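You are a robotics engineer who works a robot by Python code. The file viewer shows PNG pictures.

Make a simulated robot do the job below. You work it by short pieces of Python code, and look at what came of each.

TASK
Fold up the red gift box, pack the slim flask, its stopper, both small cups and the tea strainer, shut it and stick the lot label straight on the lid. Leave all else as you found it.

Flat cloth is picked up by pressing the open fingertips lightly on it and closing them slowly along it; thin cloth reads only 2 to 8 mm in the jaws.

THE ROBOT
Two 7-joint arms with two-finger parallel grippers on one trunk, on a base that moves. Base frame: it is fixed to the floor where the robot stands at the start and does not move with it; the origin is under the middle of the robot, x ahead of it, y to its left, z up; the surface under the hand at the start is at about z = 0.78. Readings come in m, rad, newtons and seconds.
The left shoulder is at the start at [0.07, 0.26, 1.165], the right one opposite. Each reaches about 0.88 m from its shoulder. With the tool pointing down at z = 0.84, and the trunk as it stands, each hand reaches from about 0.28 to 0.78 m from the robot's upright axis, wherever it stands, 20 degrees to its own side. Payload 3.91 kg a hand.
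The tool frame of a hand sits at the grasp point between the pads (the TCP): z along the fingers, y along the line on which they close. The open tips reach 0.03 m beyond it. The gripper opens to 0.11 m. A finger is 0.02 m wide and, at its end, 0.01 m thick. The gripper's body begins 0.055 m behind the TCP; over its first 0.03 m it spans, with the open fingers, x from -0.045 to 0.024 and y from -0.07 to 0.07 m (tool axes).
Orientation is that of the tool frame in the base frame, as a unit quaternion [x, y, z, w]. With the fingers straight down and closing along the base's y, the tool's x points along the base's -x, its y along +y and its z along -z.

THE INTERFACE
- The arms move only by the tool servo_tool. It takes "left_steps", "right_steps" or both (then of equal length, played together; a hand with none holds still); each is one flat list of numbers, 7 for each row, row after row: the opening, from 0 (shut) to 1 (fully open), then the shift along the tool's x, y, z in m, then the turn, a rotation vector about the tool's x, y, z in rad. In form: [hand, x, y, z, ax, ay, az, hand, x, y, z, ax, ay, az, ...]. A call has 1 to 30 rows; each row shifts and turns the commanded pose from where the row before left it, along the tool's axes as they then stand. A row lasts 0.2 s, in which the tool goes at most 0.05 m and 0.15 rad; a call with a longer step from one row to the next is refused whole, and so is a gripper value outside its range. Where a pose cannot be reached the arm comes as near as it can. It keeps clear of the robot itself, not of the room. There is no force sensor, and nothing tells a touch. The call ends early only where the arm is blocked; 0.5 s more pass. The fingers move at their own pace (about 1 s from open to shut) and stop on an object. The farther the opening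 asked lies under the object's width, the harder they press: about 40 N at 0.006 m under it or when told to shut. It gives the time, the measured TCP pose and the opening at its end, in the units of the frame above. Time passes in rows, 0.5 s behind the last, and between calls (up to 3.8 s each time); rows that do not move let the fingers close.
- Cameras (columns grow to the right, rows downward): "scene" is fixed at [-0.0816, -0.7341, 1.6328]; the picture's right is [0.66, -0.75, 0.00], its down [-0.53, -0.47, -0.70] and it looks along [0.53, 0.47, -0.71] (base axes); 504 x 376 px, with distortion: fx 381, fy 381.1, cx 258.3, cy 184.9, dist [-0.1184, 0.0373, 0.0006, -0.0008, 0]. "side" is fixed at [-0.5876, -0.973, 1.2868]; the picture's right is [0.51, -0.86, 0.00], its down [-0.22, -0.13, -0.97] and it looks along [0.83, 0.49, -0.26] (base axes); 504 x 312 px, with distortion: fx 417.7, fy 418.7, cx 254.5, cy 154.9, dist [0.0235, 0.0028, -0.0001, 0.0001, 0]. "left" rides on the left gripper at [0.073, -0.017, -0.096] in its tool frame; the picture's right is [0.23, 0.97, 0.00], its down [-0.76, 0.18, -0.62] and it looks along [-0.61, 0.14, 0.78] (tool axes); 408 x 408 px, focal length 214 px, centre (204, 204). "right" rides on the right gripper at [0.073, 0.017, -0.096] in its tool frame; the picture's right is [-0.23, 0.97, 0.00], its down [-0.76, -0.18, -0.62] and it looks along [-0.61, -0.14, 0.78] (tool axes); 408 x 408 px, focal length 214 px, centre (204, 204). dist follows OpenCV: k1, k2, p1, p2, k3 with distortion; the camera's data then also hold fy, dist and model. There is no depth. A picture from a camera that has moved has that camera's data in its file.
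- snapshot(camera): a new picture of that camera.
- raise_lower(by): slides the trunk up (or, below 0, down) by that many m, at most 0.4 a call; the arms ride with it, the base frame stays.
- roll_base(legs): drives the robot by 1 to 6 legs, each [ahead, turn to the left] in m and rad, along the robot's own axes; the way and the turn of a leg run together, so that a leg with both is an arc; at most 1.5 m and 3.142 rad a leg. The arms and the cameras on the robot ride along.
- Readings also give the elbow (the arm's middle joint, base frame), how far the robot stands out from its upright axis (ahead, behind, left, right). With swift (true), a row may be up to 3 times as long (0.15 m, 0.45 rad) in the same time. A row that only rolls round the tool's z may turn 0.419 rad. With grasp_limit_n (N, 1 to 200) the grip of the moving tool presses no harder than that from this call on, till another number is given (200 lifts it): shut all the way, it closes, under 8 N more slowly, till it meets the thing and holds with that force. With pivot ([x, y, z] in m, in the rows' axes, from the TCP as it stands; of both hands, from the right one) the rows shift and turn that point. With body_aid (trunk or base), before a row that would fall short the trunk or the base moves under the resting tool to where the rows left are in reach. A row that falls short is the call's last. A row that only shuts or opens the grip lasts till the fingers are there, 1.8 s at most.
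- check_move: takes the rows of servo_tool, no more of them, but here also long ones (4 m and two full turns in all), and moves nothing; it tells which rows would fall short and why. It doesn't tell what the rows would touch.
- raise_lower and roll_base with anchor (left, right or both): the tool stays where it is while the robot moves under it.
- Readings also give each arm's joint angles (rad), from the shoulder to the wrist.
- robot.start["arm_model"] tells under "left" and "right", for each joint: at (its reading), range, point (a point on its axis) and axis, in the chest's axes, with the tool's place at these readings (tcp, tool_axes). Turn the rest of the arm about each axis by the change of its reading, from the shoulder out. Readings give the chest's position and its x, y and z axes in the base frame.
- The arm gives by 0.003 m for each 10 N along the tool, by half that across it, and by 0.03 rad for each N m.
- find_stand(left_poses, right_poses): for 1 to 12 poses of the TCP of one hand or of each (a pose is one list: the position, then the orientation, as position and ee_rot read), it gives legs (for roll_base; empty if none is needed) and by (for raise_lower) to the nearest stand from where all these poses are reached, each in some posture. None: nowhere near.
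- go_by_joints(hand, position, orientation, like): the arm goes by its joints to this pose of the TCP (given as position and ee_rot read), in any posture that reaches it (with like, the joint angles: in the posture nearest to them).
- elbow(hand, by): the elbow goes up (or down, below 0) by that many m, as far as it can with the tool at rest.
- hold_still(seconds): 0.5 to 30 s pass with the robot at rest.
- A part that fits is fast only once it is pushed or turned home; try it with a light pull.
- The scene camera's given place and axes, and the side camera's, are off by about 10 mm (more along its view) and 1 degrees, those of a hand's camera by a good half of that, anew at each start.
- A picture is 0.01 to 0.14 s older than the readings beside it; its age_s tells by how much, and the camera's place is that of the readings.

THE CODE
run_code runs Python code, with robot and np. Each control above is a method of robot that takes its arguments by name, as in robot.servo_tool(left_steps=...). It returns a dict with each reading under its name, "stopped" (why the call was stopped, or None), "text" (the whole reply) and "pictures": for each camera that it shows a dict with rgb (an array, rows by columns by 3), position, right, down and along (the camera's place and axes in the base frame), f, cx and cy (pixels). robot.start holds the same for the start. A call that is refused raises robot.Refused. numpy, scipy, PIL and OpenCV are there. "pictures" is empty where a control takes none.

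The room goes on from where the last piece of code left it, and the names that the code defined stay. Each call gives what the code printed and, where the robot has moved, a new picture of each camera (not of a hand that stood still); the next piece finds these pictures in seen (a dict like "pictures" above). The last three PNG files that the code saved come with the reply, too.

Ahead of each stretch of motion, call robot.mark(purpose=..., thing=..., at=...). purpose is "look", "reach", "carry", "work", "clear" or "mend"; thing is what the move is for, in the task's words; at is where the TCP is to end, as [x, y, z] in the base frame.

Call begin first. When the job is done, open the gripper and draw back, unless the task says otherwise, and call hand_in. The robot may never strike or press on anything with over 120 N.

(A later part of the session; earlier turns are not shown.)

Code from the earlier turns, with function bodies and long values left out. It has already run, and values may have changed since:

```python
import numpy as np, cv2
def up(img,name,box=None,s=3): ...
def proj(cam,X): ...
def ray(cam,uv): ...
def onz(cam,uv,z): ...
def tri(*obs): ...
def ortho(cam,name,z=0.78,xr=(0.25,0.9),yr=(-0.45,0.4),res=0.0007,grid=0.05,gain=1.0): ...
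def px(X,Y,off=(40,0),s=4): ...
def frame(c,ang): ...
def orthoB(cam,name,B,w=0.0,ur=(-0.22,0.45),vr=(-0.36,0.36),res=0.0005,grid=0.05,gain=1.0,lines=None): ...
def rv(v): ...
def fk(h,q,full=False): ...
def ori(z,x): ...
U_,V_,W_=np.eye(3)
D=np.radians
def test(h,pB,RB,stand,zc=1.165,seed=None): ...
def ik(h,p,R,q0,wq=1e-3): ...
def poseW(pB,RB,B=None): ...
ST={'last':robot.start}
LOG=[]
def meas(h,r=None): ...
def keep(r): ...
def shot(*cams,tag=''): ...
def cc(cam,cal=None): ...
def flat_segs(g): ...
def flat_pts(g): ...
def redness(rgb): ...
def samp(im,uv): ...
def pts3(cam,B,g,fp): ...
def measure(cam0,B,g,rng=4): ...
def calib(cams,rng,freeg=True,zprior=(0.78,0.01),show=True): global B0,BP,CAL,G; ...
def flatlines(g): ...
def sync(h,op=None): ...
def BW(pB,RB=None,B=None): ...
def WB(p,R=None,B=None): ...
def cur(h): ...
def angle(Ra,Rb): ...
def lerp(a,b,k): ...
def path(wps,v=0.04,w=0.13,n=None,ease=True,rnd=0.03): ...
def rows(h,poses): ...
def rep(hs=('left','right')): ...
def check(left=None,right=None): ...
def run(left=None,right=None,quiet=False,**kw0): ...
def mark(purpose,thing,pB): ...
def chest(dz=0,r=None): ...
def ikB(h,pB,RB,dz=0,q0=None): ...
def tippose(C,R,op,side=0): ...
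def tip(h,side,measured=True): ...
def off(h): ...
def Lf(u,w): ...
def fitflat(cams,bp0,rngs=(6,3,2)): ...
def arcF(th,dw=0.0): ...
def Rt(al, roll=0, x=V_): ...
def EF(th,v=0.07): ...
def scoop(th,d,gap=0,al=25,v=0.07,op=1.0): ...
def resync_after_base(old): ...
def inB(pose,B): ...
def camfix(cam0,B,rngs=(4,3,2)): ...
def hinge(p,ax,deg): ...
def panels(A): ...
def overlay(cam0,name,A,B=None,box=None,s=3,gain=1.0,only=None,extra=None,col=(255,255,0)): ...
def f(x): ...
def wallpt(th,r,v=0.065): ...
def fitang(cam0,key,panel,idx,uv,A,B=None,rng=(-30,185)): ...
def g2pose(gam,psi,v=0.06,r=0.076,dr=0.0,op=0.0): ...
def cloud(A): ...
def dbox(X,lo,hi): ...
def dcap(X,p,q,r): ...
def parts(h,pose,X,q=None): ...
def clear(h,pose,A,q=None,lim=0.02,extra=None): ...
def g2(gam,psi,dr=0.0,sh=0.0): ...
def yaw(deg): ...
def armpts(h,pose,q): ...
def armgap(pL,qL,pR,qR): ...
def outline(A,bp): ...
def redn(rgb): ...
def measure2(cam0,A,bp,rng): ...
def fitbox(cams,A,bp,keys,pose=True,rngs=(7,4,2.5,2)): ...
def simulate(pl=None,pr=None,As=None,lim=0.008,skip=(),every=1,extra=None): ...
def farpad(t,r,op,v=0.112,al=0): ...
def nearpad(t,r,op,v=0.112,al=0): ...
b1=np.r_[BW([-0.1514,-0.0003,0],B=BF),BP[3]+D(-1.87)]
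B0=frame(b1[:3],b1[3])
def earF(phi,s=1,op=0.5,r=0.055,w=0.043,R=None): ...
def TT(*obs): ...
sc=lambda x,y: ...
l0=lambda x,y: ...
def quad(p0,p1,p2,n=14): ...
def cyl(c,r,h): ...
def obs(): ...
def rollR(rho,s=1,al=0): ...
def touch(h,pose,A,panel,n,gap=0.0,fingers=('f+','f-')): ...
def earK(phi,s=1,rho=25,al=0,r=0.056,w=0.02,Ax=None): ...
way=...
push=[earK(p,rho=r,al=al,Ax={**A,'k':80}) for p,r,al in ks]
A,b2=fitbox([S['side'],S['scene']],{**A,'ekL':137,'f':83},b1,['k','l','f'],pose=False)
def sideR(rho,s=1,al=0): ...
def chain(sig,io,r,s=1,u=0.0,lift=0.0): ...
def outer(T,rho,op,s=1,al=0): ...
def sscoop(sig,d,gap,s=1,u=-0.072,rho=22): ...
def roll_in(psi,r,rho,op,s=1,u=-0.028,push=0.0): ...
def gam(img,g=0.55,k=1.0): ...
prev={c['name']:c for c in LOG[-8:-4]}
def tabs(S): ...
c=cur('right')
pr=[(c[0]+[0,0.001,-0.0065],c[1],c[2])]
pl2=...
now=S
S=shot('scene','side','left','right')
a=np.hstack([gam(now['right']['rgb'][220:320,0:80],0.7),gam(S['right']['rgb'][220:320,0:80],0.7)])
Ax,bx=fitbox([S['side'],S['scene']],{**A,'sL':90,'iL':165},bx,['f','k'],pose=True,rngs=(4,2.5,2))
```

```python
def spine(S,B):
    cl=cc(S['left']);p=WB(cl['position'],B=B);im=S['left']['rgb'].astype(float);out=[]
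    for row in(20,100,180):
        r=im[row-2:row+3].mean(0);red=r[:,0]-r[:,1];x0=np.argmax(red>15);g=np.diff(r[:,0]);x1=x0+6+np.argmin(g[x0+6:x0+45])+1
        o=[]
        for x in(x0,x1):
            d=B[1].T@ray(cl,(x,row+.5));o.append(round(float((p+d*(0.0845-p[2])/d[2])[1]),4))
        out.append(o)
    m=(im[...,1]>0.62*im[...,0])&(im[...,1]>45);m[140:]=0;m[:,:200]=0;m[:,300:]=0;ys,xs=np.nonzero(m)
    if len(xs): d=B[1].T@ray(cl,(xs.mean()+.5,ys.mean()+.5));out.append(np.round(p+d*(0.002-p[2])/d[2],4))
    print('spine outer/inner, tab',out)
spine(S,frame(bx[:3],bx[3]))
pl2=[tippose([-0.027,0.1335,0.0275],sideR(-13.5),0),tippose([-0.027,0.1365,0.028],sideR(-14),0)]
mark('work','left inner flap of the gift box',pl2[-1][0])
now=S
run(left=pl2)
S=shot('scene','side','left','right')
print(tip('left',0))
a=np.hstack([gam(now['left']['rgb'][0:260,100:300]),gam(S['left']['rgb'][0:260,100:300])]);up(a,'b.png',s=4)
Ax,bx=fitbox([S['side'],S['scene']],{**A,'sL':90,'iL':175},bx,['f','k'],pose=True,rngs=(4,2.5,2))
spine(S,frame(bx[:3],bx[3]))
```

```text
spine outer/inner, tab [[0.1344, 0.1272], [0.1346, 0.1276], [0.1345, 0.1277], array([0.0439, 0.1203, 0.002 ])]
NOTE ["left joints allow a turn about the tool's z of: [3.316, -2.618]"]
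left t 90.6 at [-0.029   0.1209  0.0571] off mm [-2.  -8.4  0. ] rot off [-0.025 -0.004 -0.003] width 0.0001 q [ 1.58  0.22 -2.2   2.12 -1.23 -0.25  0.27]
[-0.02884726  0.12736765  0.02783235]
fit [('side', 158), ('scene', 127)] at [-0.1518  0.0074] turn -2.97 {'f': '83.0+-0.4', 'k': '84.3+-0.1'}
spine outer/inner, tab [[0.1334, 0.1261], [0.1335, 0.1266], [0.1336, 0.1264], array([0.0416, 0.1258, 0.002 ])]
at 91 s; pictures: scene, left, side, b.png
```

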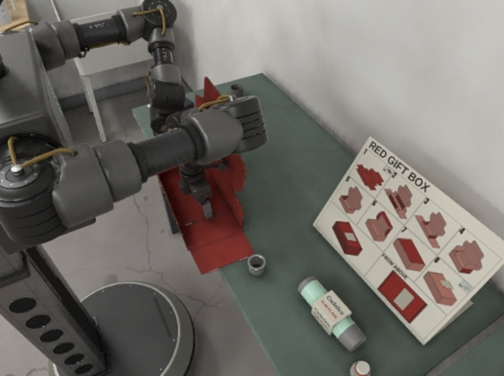

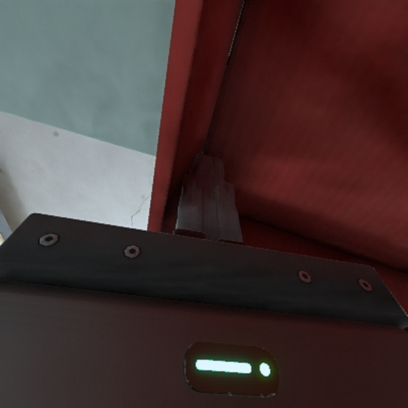

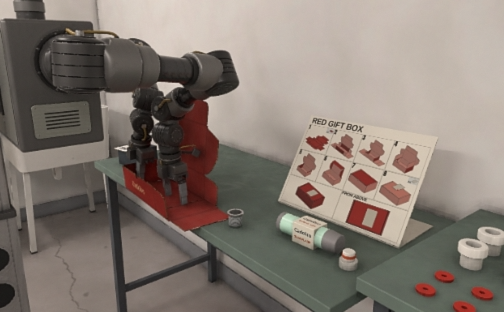

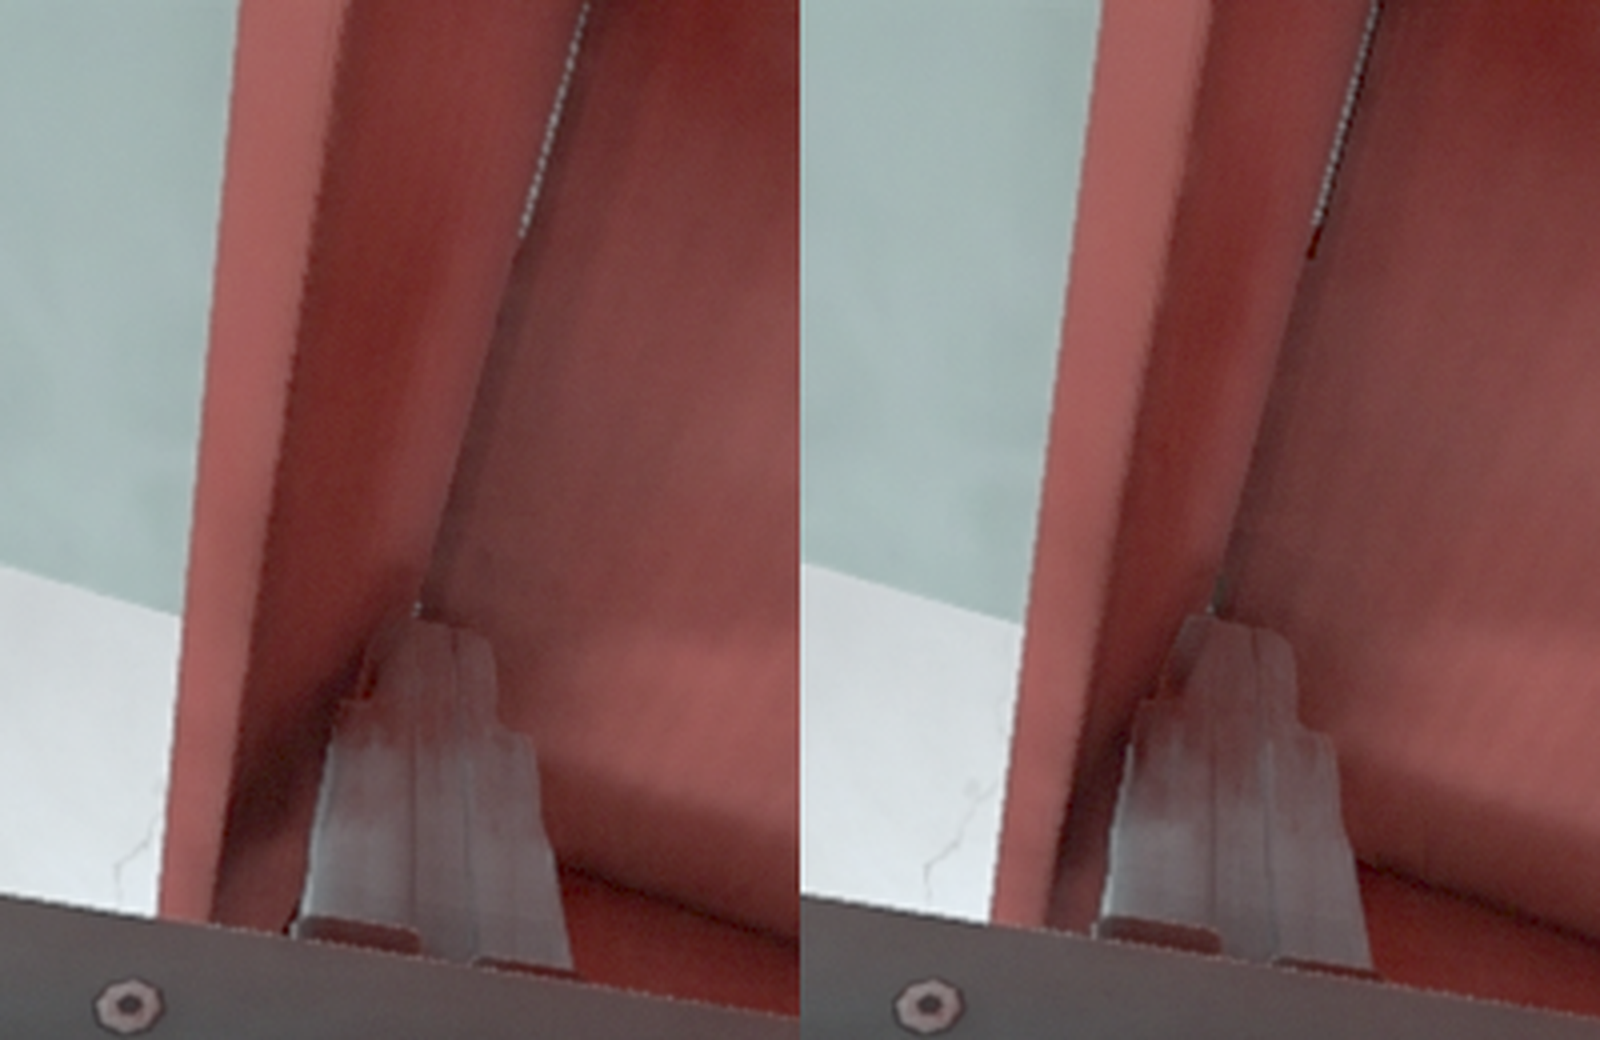

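```python
pl2=[tippose([-0.028,0.1335,0.0235],sideR(-14),0),tippose([-0.028,0.128,0.0235],sideR(-13),0),tippose([-0.027,0.120,0.024],sideR(-11),0),tippose([-0.025,0.112,0.024],sideR(-8),0)]
mark('work','left inner flap of the gift box',pl2[-1][0])
c=cur('right');pr=[c,c,(c[0]+[0,0,0.003],c[1],c[2]),(c[0]+[0,0,0.0065],c[1],c[2])]
now=S
run(left=pl2,right=pr)
S=shot('scene','side','left','right')
print(tip('left',0))
a=np.hstack([gam(now['left']['rgb'][0:260,100:300]),gam(S['left']['rgb'][0:260,100:300])]);up(a,'b.png',s=4)
Ax,bx=fitbox([S['side'],S['scene']],{**A,'sL':90,'iL':180},bx,['f','k'],pose=True,rngs=(4,2.5,2))
spine(S,frame(bx[:3],bx[3]))
```

```text
NOTE ["left joints allow a turn about the tool's z of: [3.142, -2.793]", "right joints allow a turn about the tool's z of: [2.793, -3.491]"]
left t 91.9 at [-0.0268  0.1074  0.0529] off mm [-1.8 -0.4 -0.8] rot off [-0.001  0.001  0.001] width 0.0001 q [ 1.56  0.25 -2.17  2.11 -1.18 -0.27  0.22]
right t 91.9 at [ 0.0029 -0.0741  0.0336] off mm [-2.9  1.9  7.7] rot off [0. 0. 0.] width 0.088 q [ 1.51 -0.1  -2.1   1.78 -1.09 -0.25  0.27]
[-0.02684386  0.11156956  0.02320234]
fit [('side', 168), ('scene', 129)] at [-0.1518  0.0074] turn -2.97 {'f': '83.0+-0.4', 'k': '84.2+-0.1'}
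spine outer/inner, tab [[0.1345, 0.1268], [0.1345, 0.1269], [0.1348, 0.1271], array([0.0435, 0.125 , 0.002 ])]
at 92 s; pictures: scene, left, side, b.png
```

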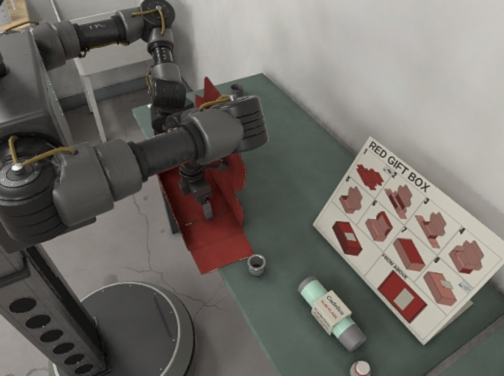

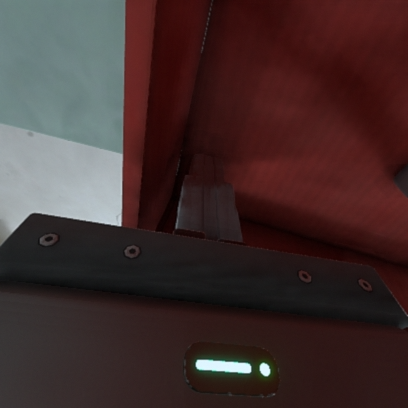

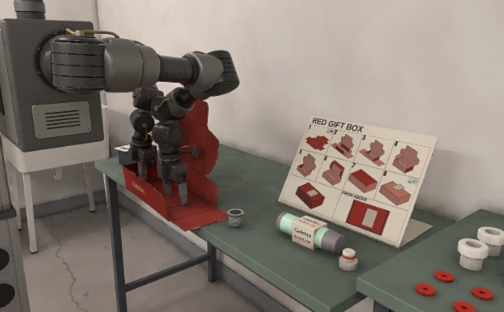

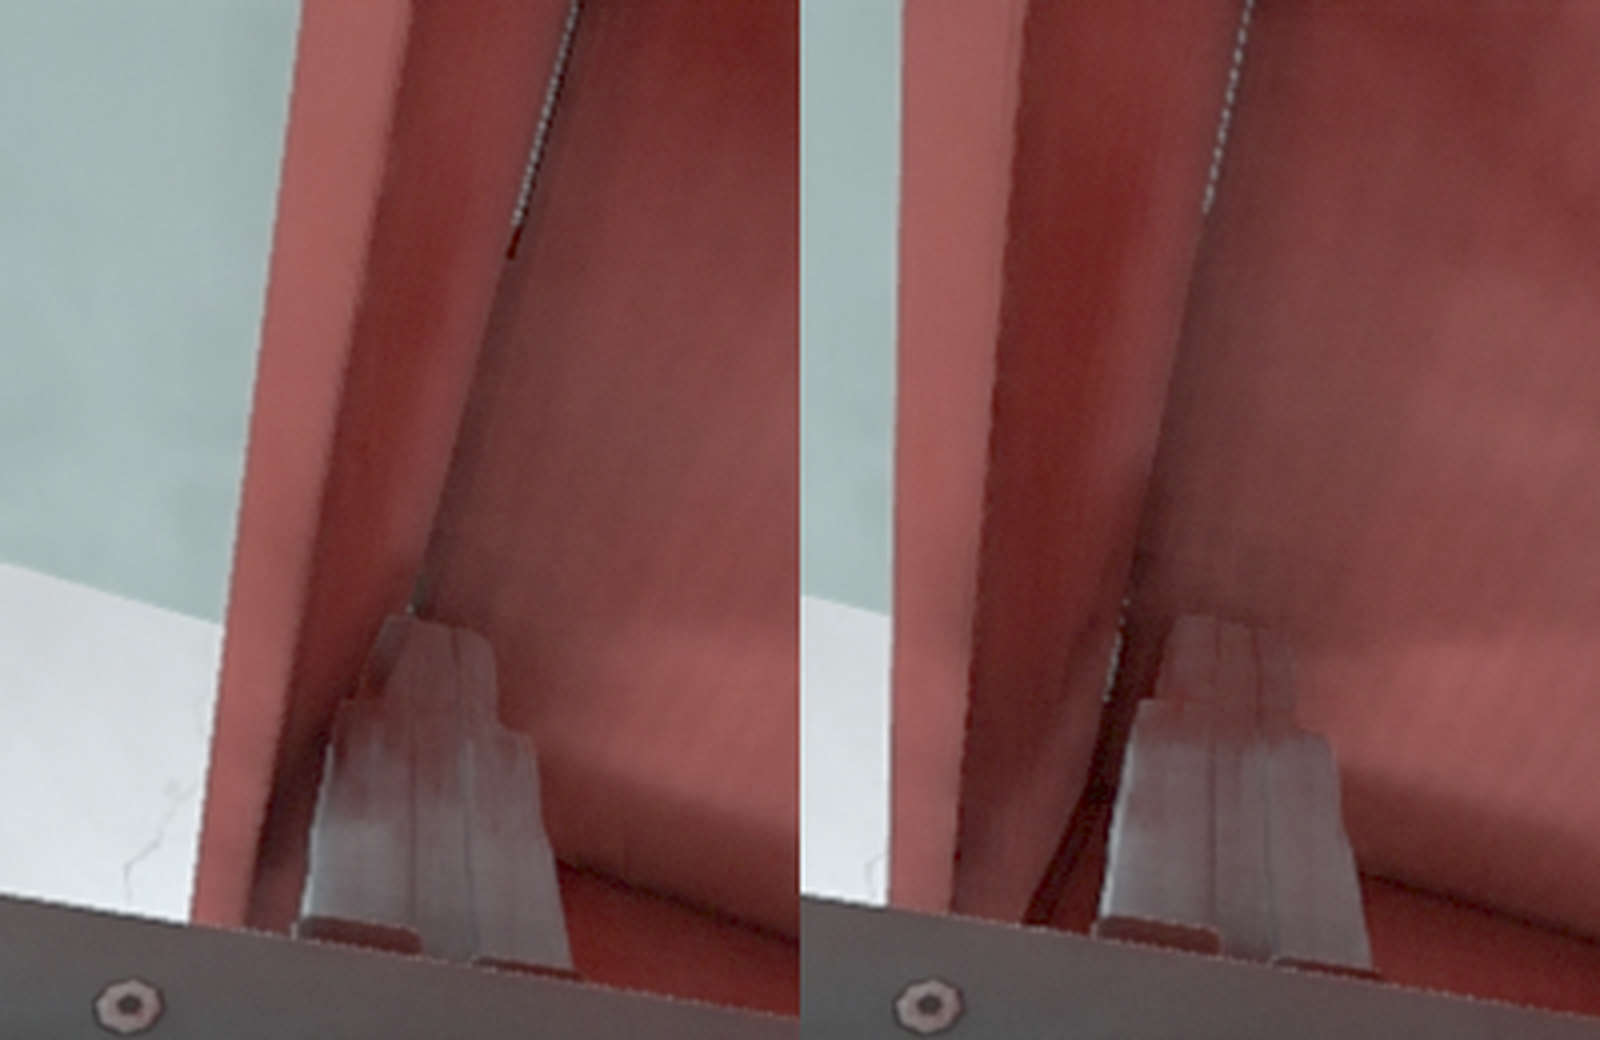

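```python
b1=bx.copy();B0=frame(b1[:3],b1[3]);A.update(sL=90,iL=180,f=83.5,k=84.3)
def ispose(x): return isinstance(x,tuple) and len(x)==3 and isinstance(x[1],np.ndarray) and x[1].shape==(3,3)
for k,v in list(globals().items()):
    if isinstance(v,list) and len(v) and ispose(v[0]): print(k,len(v),np.round(v[0][0],3),np.round(v[-1][0],3))
    elif ispose(v): print(k,'pose',np.round(v[0],3),v[2])
rep()
O=obs();T=O['table'];print('table edge u at v=-0.3,0,0.3:',[round(float(T[(abs(T[:,1]-v)<0.004)][:,0].min()),4) for v in(-0.3,0,0.3)]);print('strainer',O['strainer'].mean(0))
overlay(S['scene'],'a.png',A,box=(100,40,400,300),s=4)
```

```text
c pose [ 0.006 -0.076  0.019] 0.8
pl 7 [-0.028  0.067  0.118] [-0.028  0.111  0.046]
pr 4 [ 0.006 -0.076  0.019] [ 0.006 -0.076  0.026]
gl pose [-0.239  0.053  0.06 ] 1.0
gr pose [-0.015 -0.07   0.04 ] 0.8
c0 pose [-0.089  0.15   0.08 ] 0.6
pre pose [-0.072  0.273  0.063] 1.0
cR_ pose [-0.035 -0.072  0.027] 0.8
hr pose [-0.035 -0.072  0.024] 0.8
A0 pose [-0.081  0.065  0.077] 0.0
goal pose [ 0.073 -0.073  0.062] 0.8
wpsR 5 [ 0.142 -0.077  0.026] [ 0.03  -0.315  0.245]
prx 15 [ 0.149 -0.08   0.043] [ 0.03  -0.315  0.245]
Rr pose [ 0.03  -0.315  0.245] 0.0
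hold pose [ 0.011 -0.075  0.026] 0.8
way 7 [0.005 0.181 0.047] [0.12  0.198 0.046]
push 9 [0.11  0.191 0.048] [0.037 0.1   0.05 ]
ex 3 [0.029 0.11  0.05 ] [0.032 0.157 0.05 ]
go 12 [0.021 0.169 0.053] [-0.072  0.273  0.063]
dip 3 [-0.072  0.264  0.043] [-0.072  0.252  0.02 ]
lift 6 [-0.072  0.249  0.03 ] [-0.06   0.181  0.148]
over 7 [-0.055  0.157  0.16 ] [-0.028  0.067  0.129]
l 7 [-0.055  0.157  0.16 ] [-0.028  0.067  0.129]
pl2 4 [-0.028  0.126  0.053] [-0.025  0.108  0.054]
left t 91.9 at [-0.028   0.0992  0.0529] off mm [-1.8 -0.4 -0.8] rot off [-0.001  0.001  0.001] width 0.0001 q [ 1.56  0.25 -2.17  2.11 -1.18 -0.27  0.22]
right t 91.9 at [ 0.0052 -0.0817  0.0336] off mm [-2.9  1.9  7.7] rot off [0. 0. 0.] width 0.088 q [ 1.51 -0.1  -2.1   1.78 -1.09 -0.25  0.27]
table edge u at v=-0.3,0,0.3: [-0.0278, -0.0433, -0.0589]
strainer [ 0.05837616 -0.35284115  0.0225    ]
at 92 s; pictures: a.png
```

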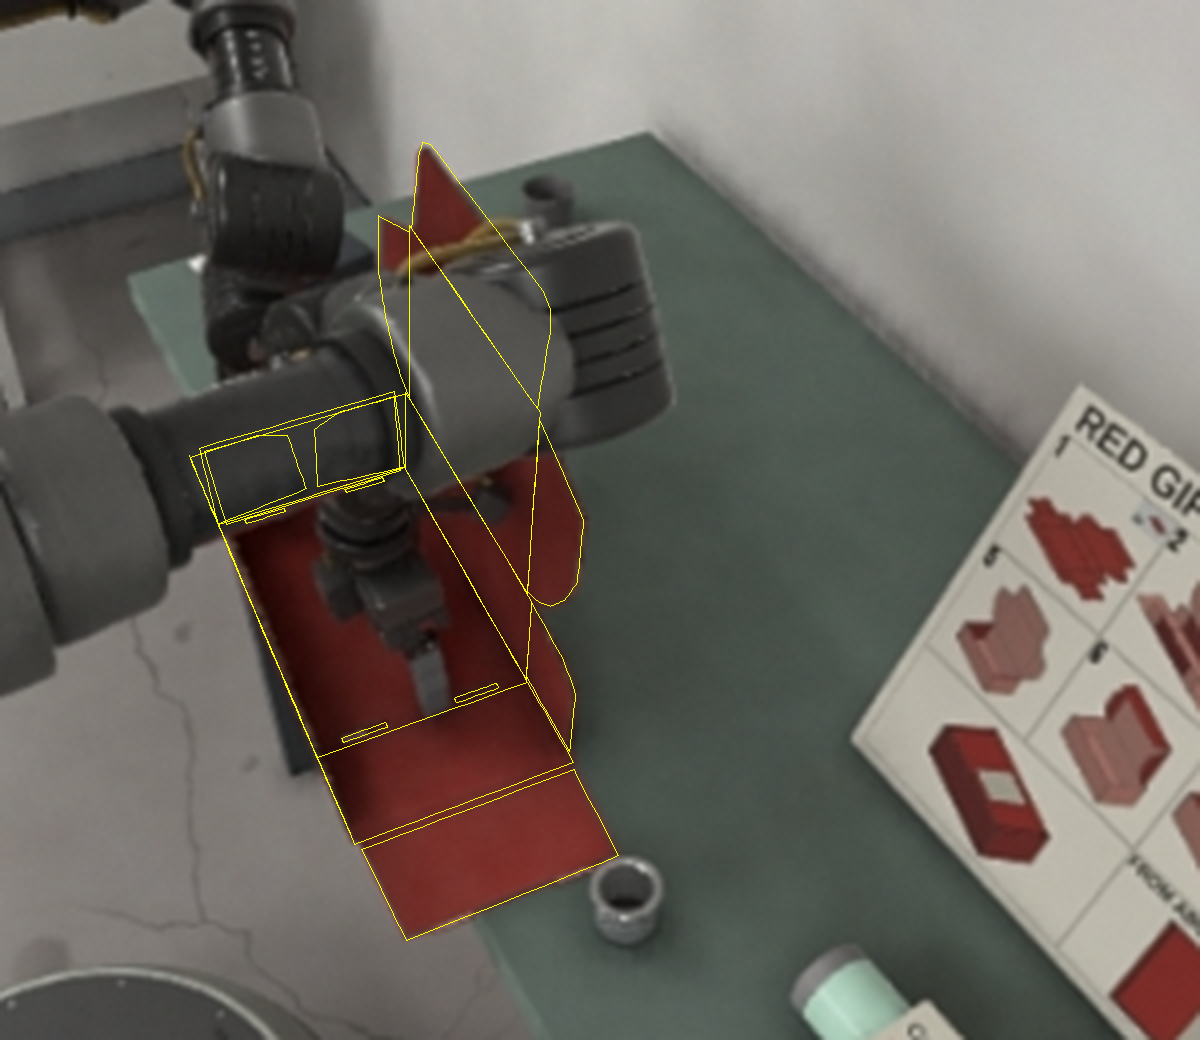

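```python
for nm,l in (('way',way),('push',push)):
    print(nm)
    for p,R,o in l: print('  ',np.round(p,4),'z',np.round(R[:,2],2),'x',np.round(R[:,0],2),'op',round(o,2))
for phi in(0,30,60,90,115,138): print(phi,np.round(earF(phi,-1)[0],4))
```

```text
way
   [0.0048 0.1814 0.0473] z [ 0.   -0.09 -1.  ] x [ 0.    1.   -0.09] op 0.15
   [0.0206 0.2052 0.0516] z [ 0.   -0.19 -0.98] x [ 0.    0.98 -0.19] op 0.06
   [0.0407 0.2242 0.0546] z [ 0.   -0.27 -0.96] x [ 0.    0.96 -0.27] op 0.0
   [0.067  0.2358 0.0557] z [ 0.   -0.35 -0.94] x [ 0.    0.94 -0.35] op 0.0
   [0.0953 0.2353 0.0544] z [ 0.   -0.4  -0.92] x [ 0.    0.92 -0.4 ] op 0.0
   [0.1174 0.226  0.0517] z [ 0.   -0.46 -0.89] x [ 0.    0.89 -0.46] op 0.0
   [0.12   0.1979 0.0464] z [ 0.   -0.53 -0.85] x [ 0.    0.85 -0.53] op 0.0
push
   [0.1104 0.1913 0.0484] z [ 0.   -0.54 -0.84] x [ 0.    0.84 -0.54] op 0.0
   [0.0914 0.1942 0.0484] z [ 0.   -0.54 -0.84] x [ 0.    0.84 -0.54] op 0.0
   [0.0686 0.1897 0.0485] z [ 0.04 -0.53 -0.85] x [ 0.03  0.85 -0.53] op 0.0
   [0.0499 0.179  0.0488] z [ 0.11 -0.47 -0.88] x [ 0.06  0.88 -0.47] op 0.0
   [0.0353 0.1589 0.0491] z [ 0.16 -0.37 -0.91] x [ 0.07  0.93 -0.37] op 0.0
   [0.0292 0.1373 0.0495] z [ 0.18 -0.26 -0.95] x [ 0.05  0.97 -0.25] op 0.0
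   [0.0287 0.121  0.0497] z [ 0.21 -0.16 -0.97] x [ 0.03  0.99 -0.15] op 0.0
   [0.0337 0.106  0.0497] z [ 0.21 -0.09 -0.97] x [ 0.02  1.   -0.09] op 0.0
   [0.0367 0.1004 0.0498] z [ 0.21 -0.07 -0.98] x [ 0.01  1.   -0.07] op 0.0
0 [-0.056  -0.1849  0.043 ]
30 [-0.0311 -0.1843  0.043 ]
60 [-0.0065 -0.1702  0.043 ]
90 [ 0.0082 -0.1421  0.043 ]
115 [ 0.0092 -0.1198  0.043 ]
138 [ 0.0008 -0.0987  0.043 ]
at 92 s; pictures: none, as the robot has not moved
```

```python
def yawR(deg,al=0): # fingers down, camera toward deg (0=+u, 90=+v), tilted forward by al
    return Rt(al,0,np.array([np.cos(D(deg)),np.sin(D(deg)),0]))
holdL=tippose([-0.008,0.063,-0.004],Rt(0,-1,U_),0.8)
cl_=cur('left');cr_=cur('right')
def P(p,R,op): return (np.array(p,float),R,op)
pl=[cl_,lerp(cl_,P([-0.015,0.075,0.05],Rt(0,-3,U_),0.0),0.4),P([-0.015,0.076,0.05],Rt(0,-3,U_),0.25),P([-0.011,0.066,0.048],holdL[1],0.5),P([-0.009,0.063,0.045],holdL[1],0.7),P([-0.008,0.0625,0.042],holdL[1],0.8),P([-0.008,0.0625,0.036],holdL[1],0.8),holdL]
pr=[P([0.0,-0.084,0.042],cr_[1],0.8),P([-0.008,-0.103,0.047],yawR(-8,3),0.7),P([-0.013,-0.132,0.048],yawR(-21,2),0.6),P([-0.016,-0.163,0.048],yawR(-35,1),0.5),P([-0.021,-0.192,0.048],yawR(-49),0.5),
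    P([-0.031,-0.216,0.047],yawR(-63),0.5),P([-0.046,-0.230,0.046],yawR(-76),0.5),P([-0.062,-0.228,0.045],yawR(-86),0.5),P([-0.068,-0.210,0.044],yawR(-90),0.5),P([-0.066,-0.191,0.043],yawR(-90),0.5)]
phis=[5,30,55,80,102,120,132,138]
pe=[earF(f,-1) for f in phis]
simulate(pl,pr+pe,[A]*len(pr)+[{**A,'efR':f} for f in phis],lim=0.008,extra=obs())
check(pl,pr+pe);
```

```text
0 gap 0.019  l [-0.026  0.1    0.054] [] r [ 0.    -0.084  0.042] [(5, 'cam', 'l')]
1 gap 0.030  l [-0.022  0.09   0.052] [] r [-0.008 -0.103  0.047] []
2 gap 0.052  l [-0.015  0.076  0.05 ] [] r [-0.013 -0.132  0.048] []
3 gap 0.081  l [-0.011  0.066  0.048] [(8, 'cam', 'l')] r [-0.016 -0.163  0.048] []
4 gap 0.114  l [-0.009  0.063  0.045] [(5, 'cam', 'l')] r [-0.021 -0.192  0.048] []
5 gap 0.146  l [-0.008  0.062  0.042] [(4, 'cam', 'l'), (4, 'f-', 'iL'), (7, 'f-', 'efL')] r [-0.031 -0.216  0.047] []
6 gap 0.169  l [-0.008  0.062  0.036] [(3, 'cam', 'l'), (4, 'f+', 'base'), (4, 'f-', 'iL'), (5, 'f+', 'table')] r [-0.046 -0.23   0.046] []
7 gap 0.167  l [-0.008  0.062  0.026] [(-3, 'f+', 'table'), (-2, 'f+', 'base'), (-2, 'f-', 'base'), (-1, 'body', 'iL')] r [-0.062 -0.228  0.045] []
8 gap 0.149  r [-0.068 -0.21   0.044] [(7, 'f+', 'efR')]
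9 gap 0.131  r [-0.066 -0.191  0.043] [(4, 'f+', 'efR')]
10 gap 0.126  r [-0.052 -0.186  0.043] [(-5, 'f+', 'efR')]
11 gap 0.125  r [-0.031 -0.184  0.043] [(-4, 'f+', 'efR')]
12 gap 0.116  r [-0.01  -0.174  0.043] [(-2, 'f+', 'efR')]
13 gap 0.096  r [ 0.005 -0.153  0.043] [(1, 'f+', 'efR')]
14 gap 0.076  r [ 0.01  -0.132  0.043] [(2, 'f+', 'efR')]
15 gap 0.060  r [ 0.008 -0.115  0.043] [(4, 'f+', 'efR')]
16 gap 0.048  r [ 0.004 -0.104  0.043] [(4, 'f+', 'efR')]
17 gap 0.043  r [ 0.001 -0.099  0.043] [(4, 'f+', 'efR')]
CHECK: every row is in reach
at 92 s; pictures: scene, side
```

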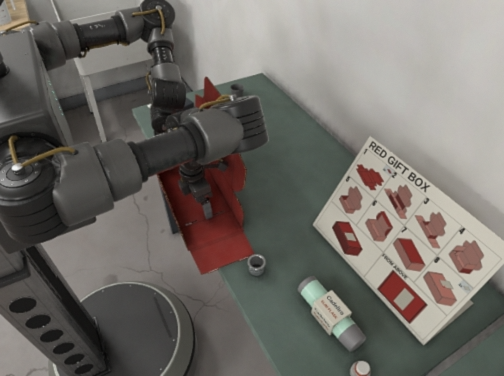

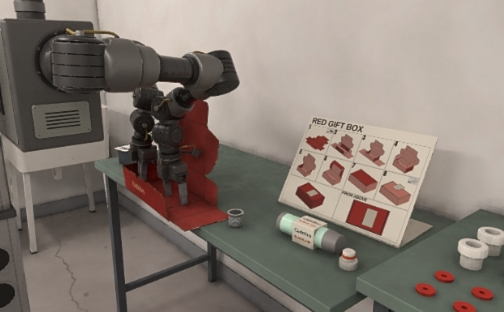

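```python
pr[7]=P([-0.064,-0.230,0.045],yawR(-86),0.5);pr[8]=P([-0.073,-0.213,0.044],yawR(-90),0.5);pr[9]=P([-0.070,-0.191,0.043],yawR(-90),0.5)
def earF2(f,s):
    t=D(f);return touch('right',earF(f,s),{**A,'efR':f},'efR',[-np.cos(t),s*np.sin(t),0],fingers=('f+',))
phis=[8,32,56,80,102,120,132,137]
pe=[earF2(f,-1) for f in phis]
for p in pe: print(np.round(p[0],4))
mark('reach','right front ear of the gift box',pr[-1][0])
run(left=pl,right=pr,swift=True)
S=shot('scene','side','right')
Ax,bx=fitbox([S['side'],S['scene']],A,b1,['f','k'],pose=True,rngs=(4,2.5,2))
overlay(S['right'],'c.png',A,s=2)
overlay(S['side'],'b.png',A,box=(80,100,260,250),s=6,gain=1.4)
```

```text
[-0.0564 -0.1868  0.043 ]
[-0.0341 -0.1868  0.043 ]
[-0.0115 -0.176   0.043 ]
[ 0.0051 -0.1526  0.043 ]
[ 0.0096 -0.1306  0.043 ]
[ 0.006  -0.1112  0.043 ]
[ 0.001  -0.1008  0.043 ]
[-0.0014 -0.097   0.043 ]
NOTE ["left joints allow a turn about the tool's z of: [3.142, -2.967]", "right joints allow a turn about the tool's z of: [0.873, -5.061]"]
left t 95.1 at [-0.009   0.0605  0.0328] off mm [-1.  -2.   6.8] rot off [-0.015 -0.002  0.001] width 0.0873 q [ 1.51  0.27 -2.14  2.   -1.05 -0.29  0.06]
right t 95.1 at [-0.0722 -0.1911  0.0437] off mm [-2.2 -0.1  0.7] rot off [-0.001 -0.004 -0.003] width 0.0552 q [ 1.44  0.16 -2.07  2.21 -1.21 -0.41  2.06]
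fit [('side', 169), ('scene', 116)] at [-0.1519  0.0065] turn -3.01 {'f': '83.2+-0.7', 'k': '84.8+-0.2'}
at 95 s; pictures: scene, right, left, side, c.png, b.png
```

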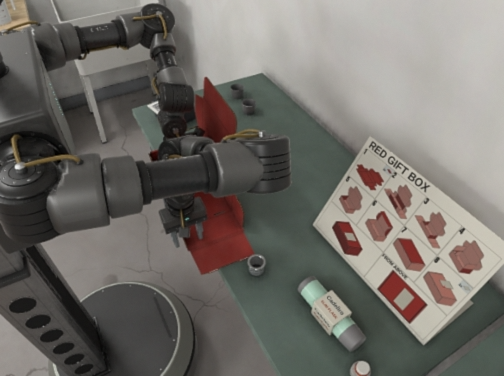

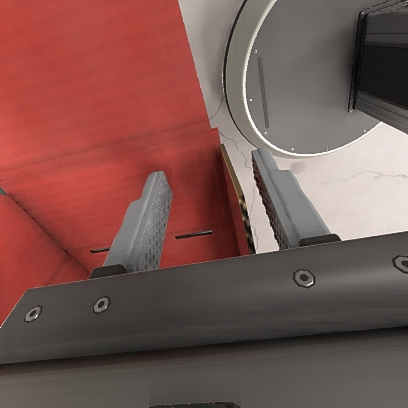

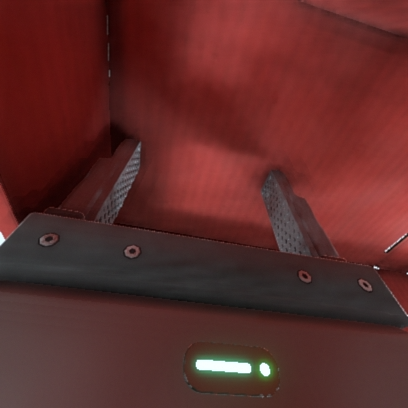

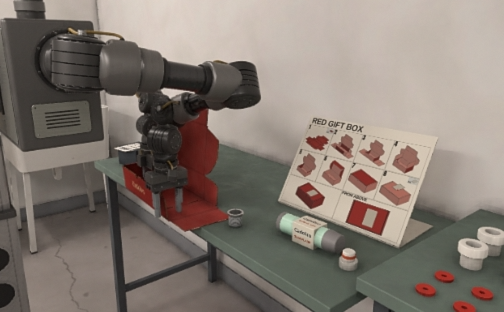

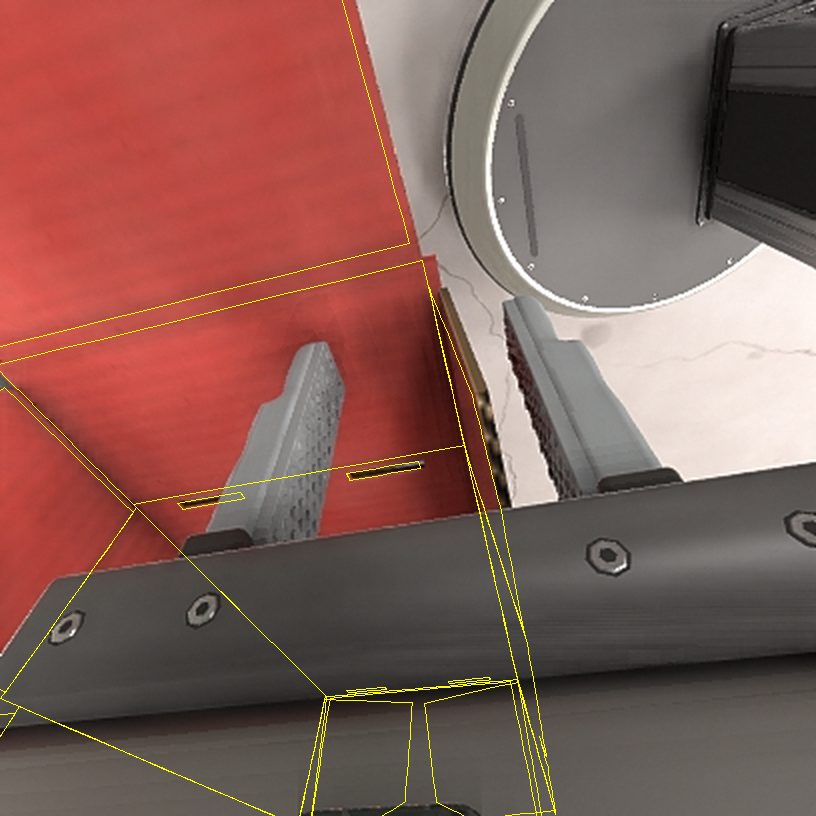

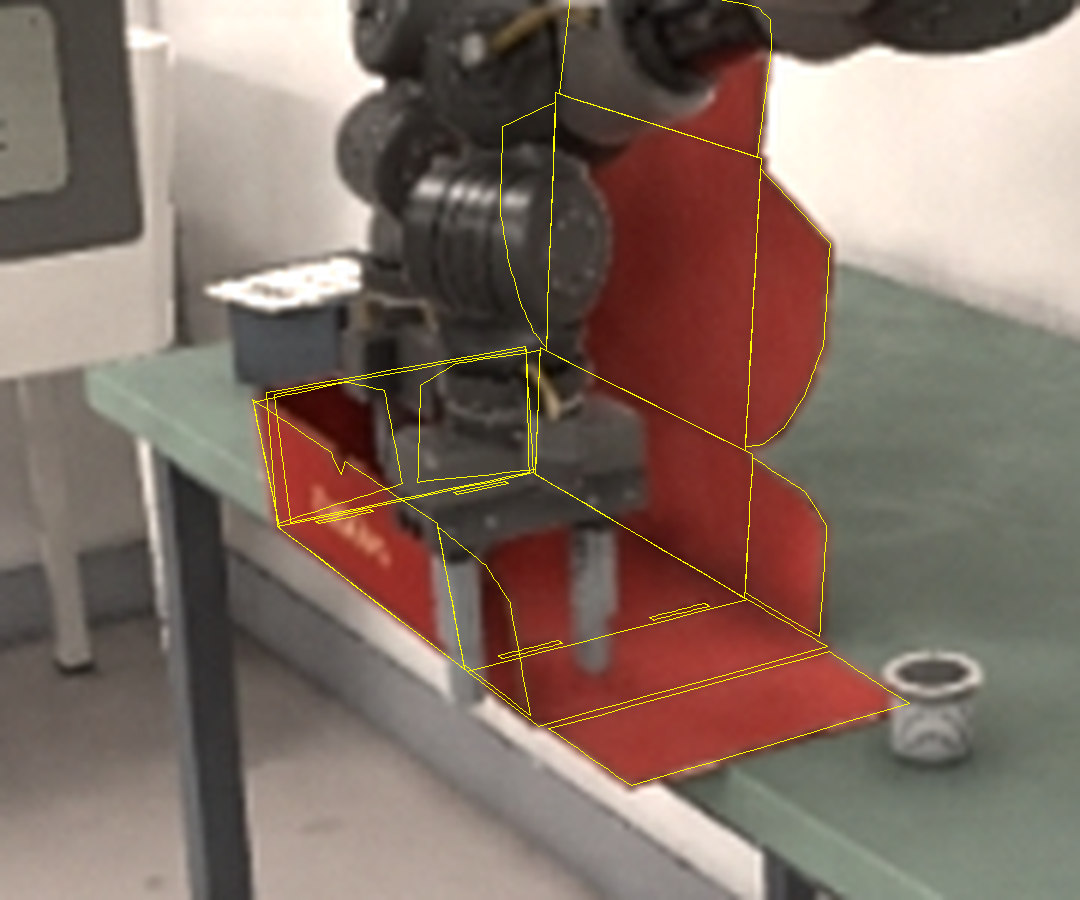

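```python
M_=np.diag([1.,-1,1])
def mirror(p): 
    R=p[1];return (M_@p[0],ori(M_@R[:,2],M_@R[:,0]),p[2])
wayR=[mirror(p) for p in way];pushR=[mirror(p) for p in push]
outF=[P([0.004,-0.108,0.043],pe[-1][1],0.48),P([0.008,-0.133,0.044],pe[-1][1],0.4),P([0.006,-0.157,0.045],rollR(2,-1),0.27)]
seq=pe+outF+wayR+pushR
As=[{**A,'efR':f} for f in phis]+[{**A,'efR':f} for f in(120,100,90)]+[{**A,'efR':90}]*len(wayR)+[{**A,'efR':90,'ekR':f} for f in (5,25,48,70,95,115,127,135,138)]
simulate(None,seq,As,lim=0.010,extra=obs())
check(None,seq);
```

```text
0 gap 0.127  r [-0.056 -0.187  0.043] [(1, 'f+', 'efR')]
1 gap 0.127  r [-0.034 -0.187  0.043] [(1, 'f+', 'efR')]
2 gap 0.118  r [-0.012 -0.176  0.043] [(1, 'f+', 'efR')]
3 gap 0.096  r [ 0.005 -0.153  0.043] [(1, 'f+', 'efR')]
4 gap 0.075  r [ 0.01  -0.131  0.043] [(1, 'f+', 'efR')]
5 gap 0.056  r [ 0.006 -0.111  0.043] [(1, 'f+', 'efR')]
6 gap 0.045  r [ 0.001 -0.101  0.043] [(1, 'f+', 'efR')]
7 gap 0.041  r [-0.001 -0.097  0.043] [(1, 'f+', 'efR')]
8 gap 0.052  r [ 0.004 -0.108  0.043] [(-2, 'f+', 'efR')]
9 gap 0.077  r [ 0.008 -0.133  0.044] [(3, 'f+', 'efR')]
10 gap 0.110  r [ 0.006 -0.157  0.045] []
11 gap 0.141  r [ 0.005 -0.181  0.047] []
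12 gap 0.172  r [ 0.021 -0.205  0.052] [(8, 'body', 'dR')]
13 gap 0.198  r [ 0.041 -0.224  0.055] []
14 gap 0.217  r [ 0.067 -0.236  0.056] []
15 gap 0.224  r [ 0.095 -0.235  0.054] [(7, 'f+', 'ekR')]
16 gap 0.225  r [ 0.117 -0.226  0.052] []
17 gap 0.204  r [ 0.12  -0.198  0.046] []
18 gap 0.196  r [ 0.11  -0.191  0.048] [(8, 'body', 'dR')]
19 gap 0.194  r [ 0.091 -0.194  0.048] []
20 gap 0.184  r [ 0.069 -0.19   0.048] [(5, 'body', 'dR')]
21 gap 0.167  r [ 0.05  -0.179  0.049] [(8, 'body', 'dR')]
22 gap 0.140  r [ 0.035 -0.159  0.049] [(-1, 'body', 'dR')]
23 gap 0.110  r [ 0.029 -0.137  0.049] [(4, 'body', 'dR'), (8, 'f-', 'ekR'), (9, 'body', 'l')]
24 gap 0.086  r [ 0.029 -0.121  0.05 ] [(5, 'f-', 'ekR'), (6, 'body', 'dR'), (7, 'body', 'efR'), (8, 'body', 'l')]
25 gap 0.065  r [ 0.034 -0.106  0.05 ] [(1, 'f-', 'ekR'), (2, 'body', 'dR'), (2, 'body', 'l'), (6, 'f+', 'ekR')]
26 gap 0.058  r [ 0.037 -0.1    0.05 ] [(-2, 'f-', 'ekR'), (0, 'body', 'dR'), (0, 'body', 'l'), (4, 'f+', 'ekR')]
CHECK: every row is in reach
at 95 s; pictures: scene, side
```

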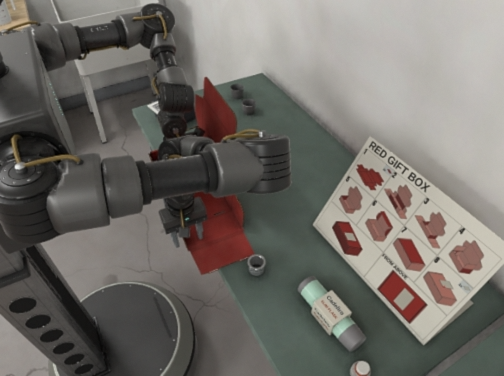

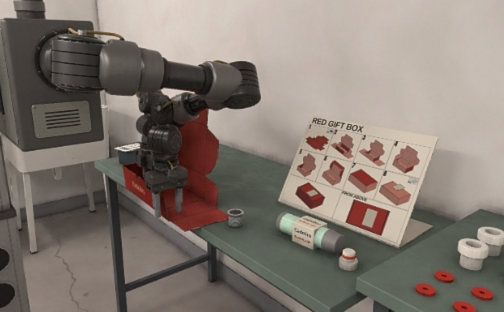

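```python
mark('work','right front ear of the gift box',pe[-1][0])
run(right=pe)
mark('reach','right back ear of the gift box',wayR[-1][0])
run(right=outF+wayR)
S=shot('scene','side','right','left')
A['efR']=90
Ax,bx=fitbox([S['side'],S['scene']],A,b1,['f','k'],pose=True,rngs=(4,2.5,2))
overlay(S['right'],'c.png',A,s=2)
overlay(S['side'],'b.png',A,box=(80,100,260,250),s=6,gain=1.4)
overlay(S['scene'],'a.png',A,box=(130,100,300,300),s=5,gain=1.3)
```

```text
NOTE ["right joints allow a turn about the tool's z of: [1.222, -5.061]"]
right t 97.0 at [-0.0031 -0.0995  0.0436] off mm [-1.7 -2.5  0.6] rot off [ 0.002 -0.004  0.   ] width 0.0552 q [ 1.45 -0.   -1.98  1.8  -1.2  -0.21  1.84]
NOTE ["right joints allow a turn about the tool's z of: [2.094, -4.363]"]
right t 99.5 at [ 0.12   -0.1992  0.0489] off mm [-0.  -1.3  2.5] rot off [-0.003 -0.001 -0.004] width 0.0001 q [ 1.35  0.6  -1.88  1.68 -0.67  0.04  1.07]
fit [('side', 187), ('scene', 142)] at [-0.1521  0.0065] turn -2.95 {'f': '82.3+-0.4', 'k': '84.4+-0.1'}
at 100 s; pictures: scene, right, side, c.png, b.png, a.png
```

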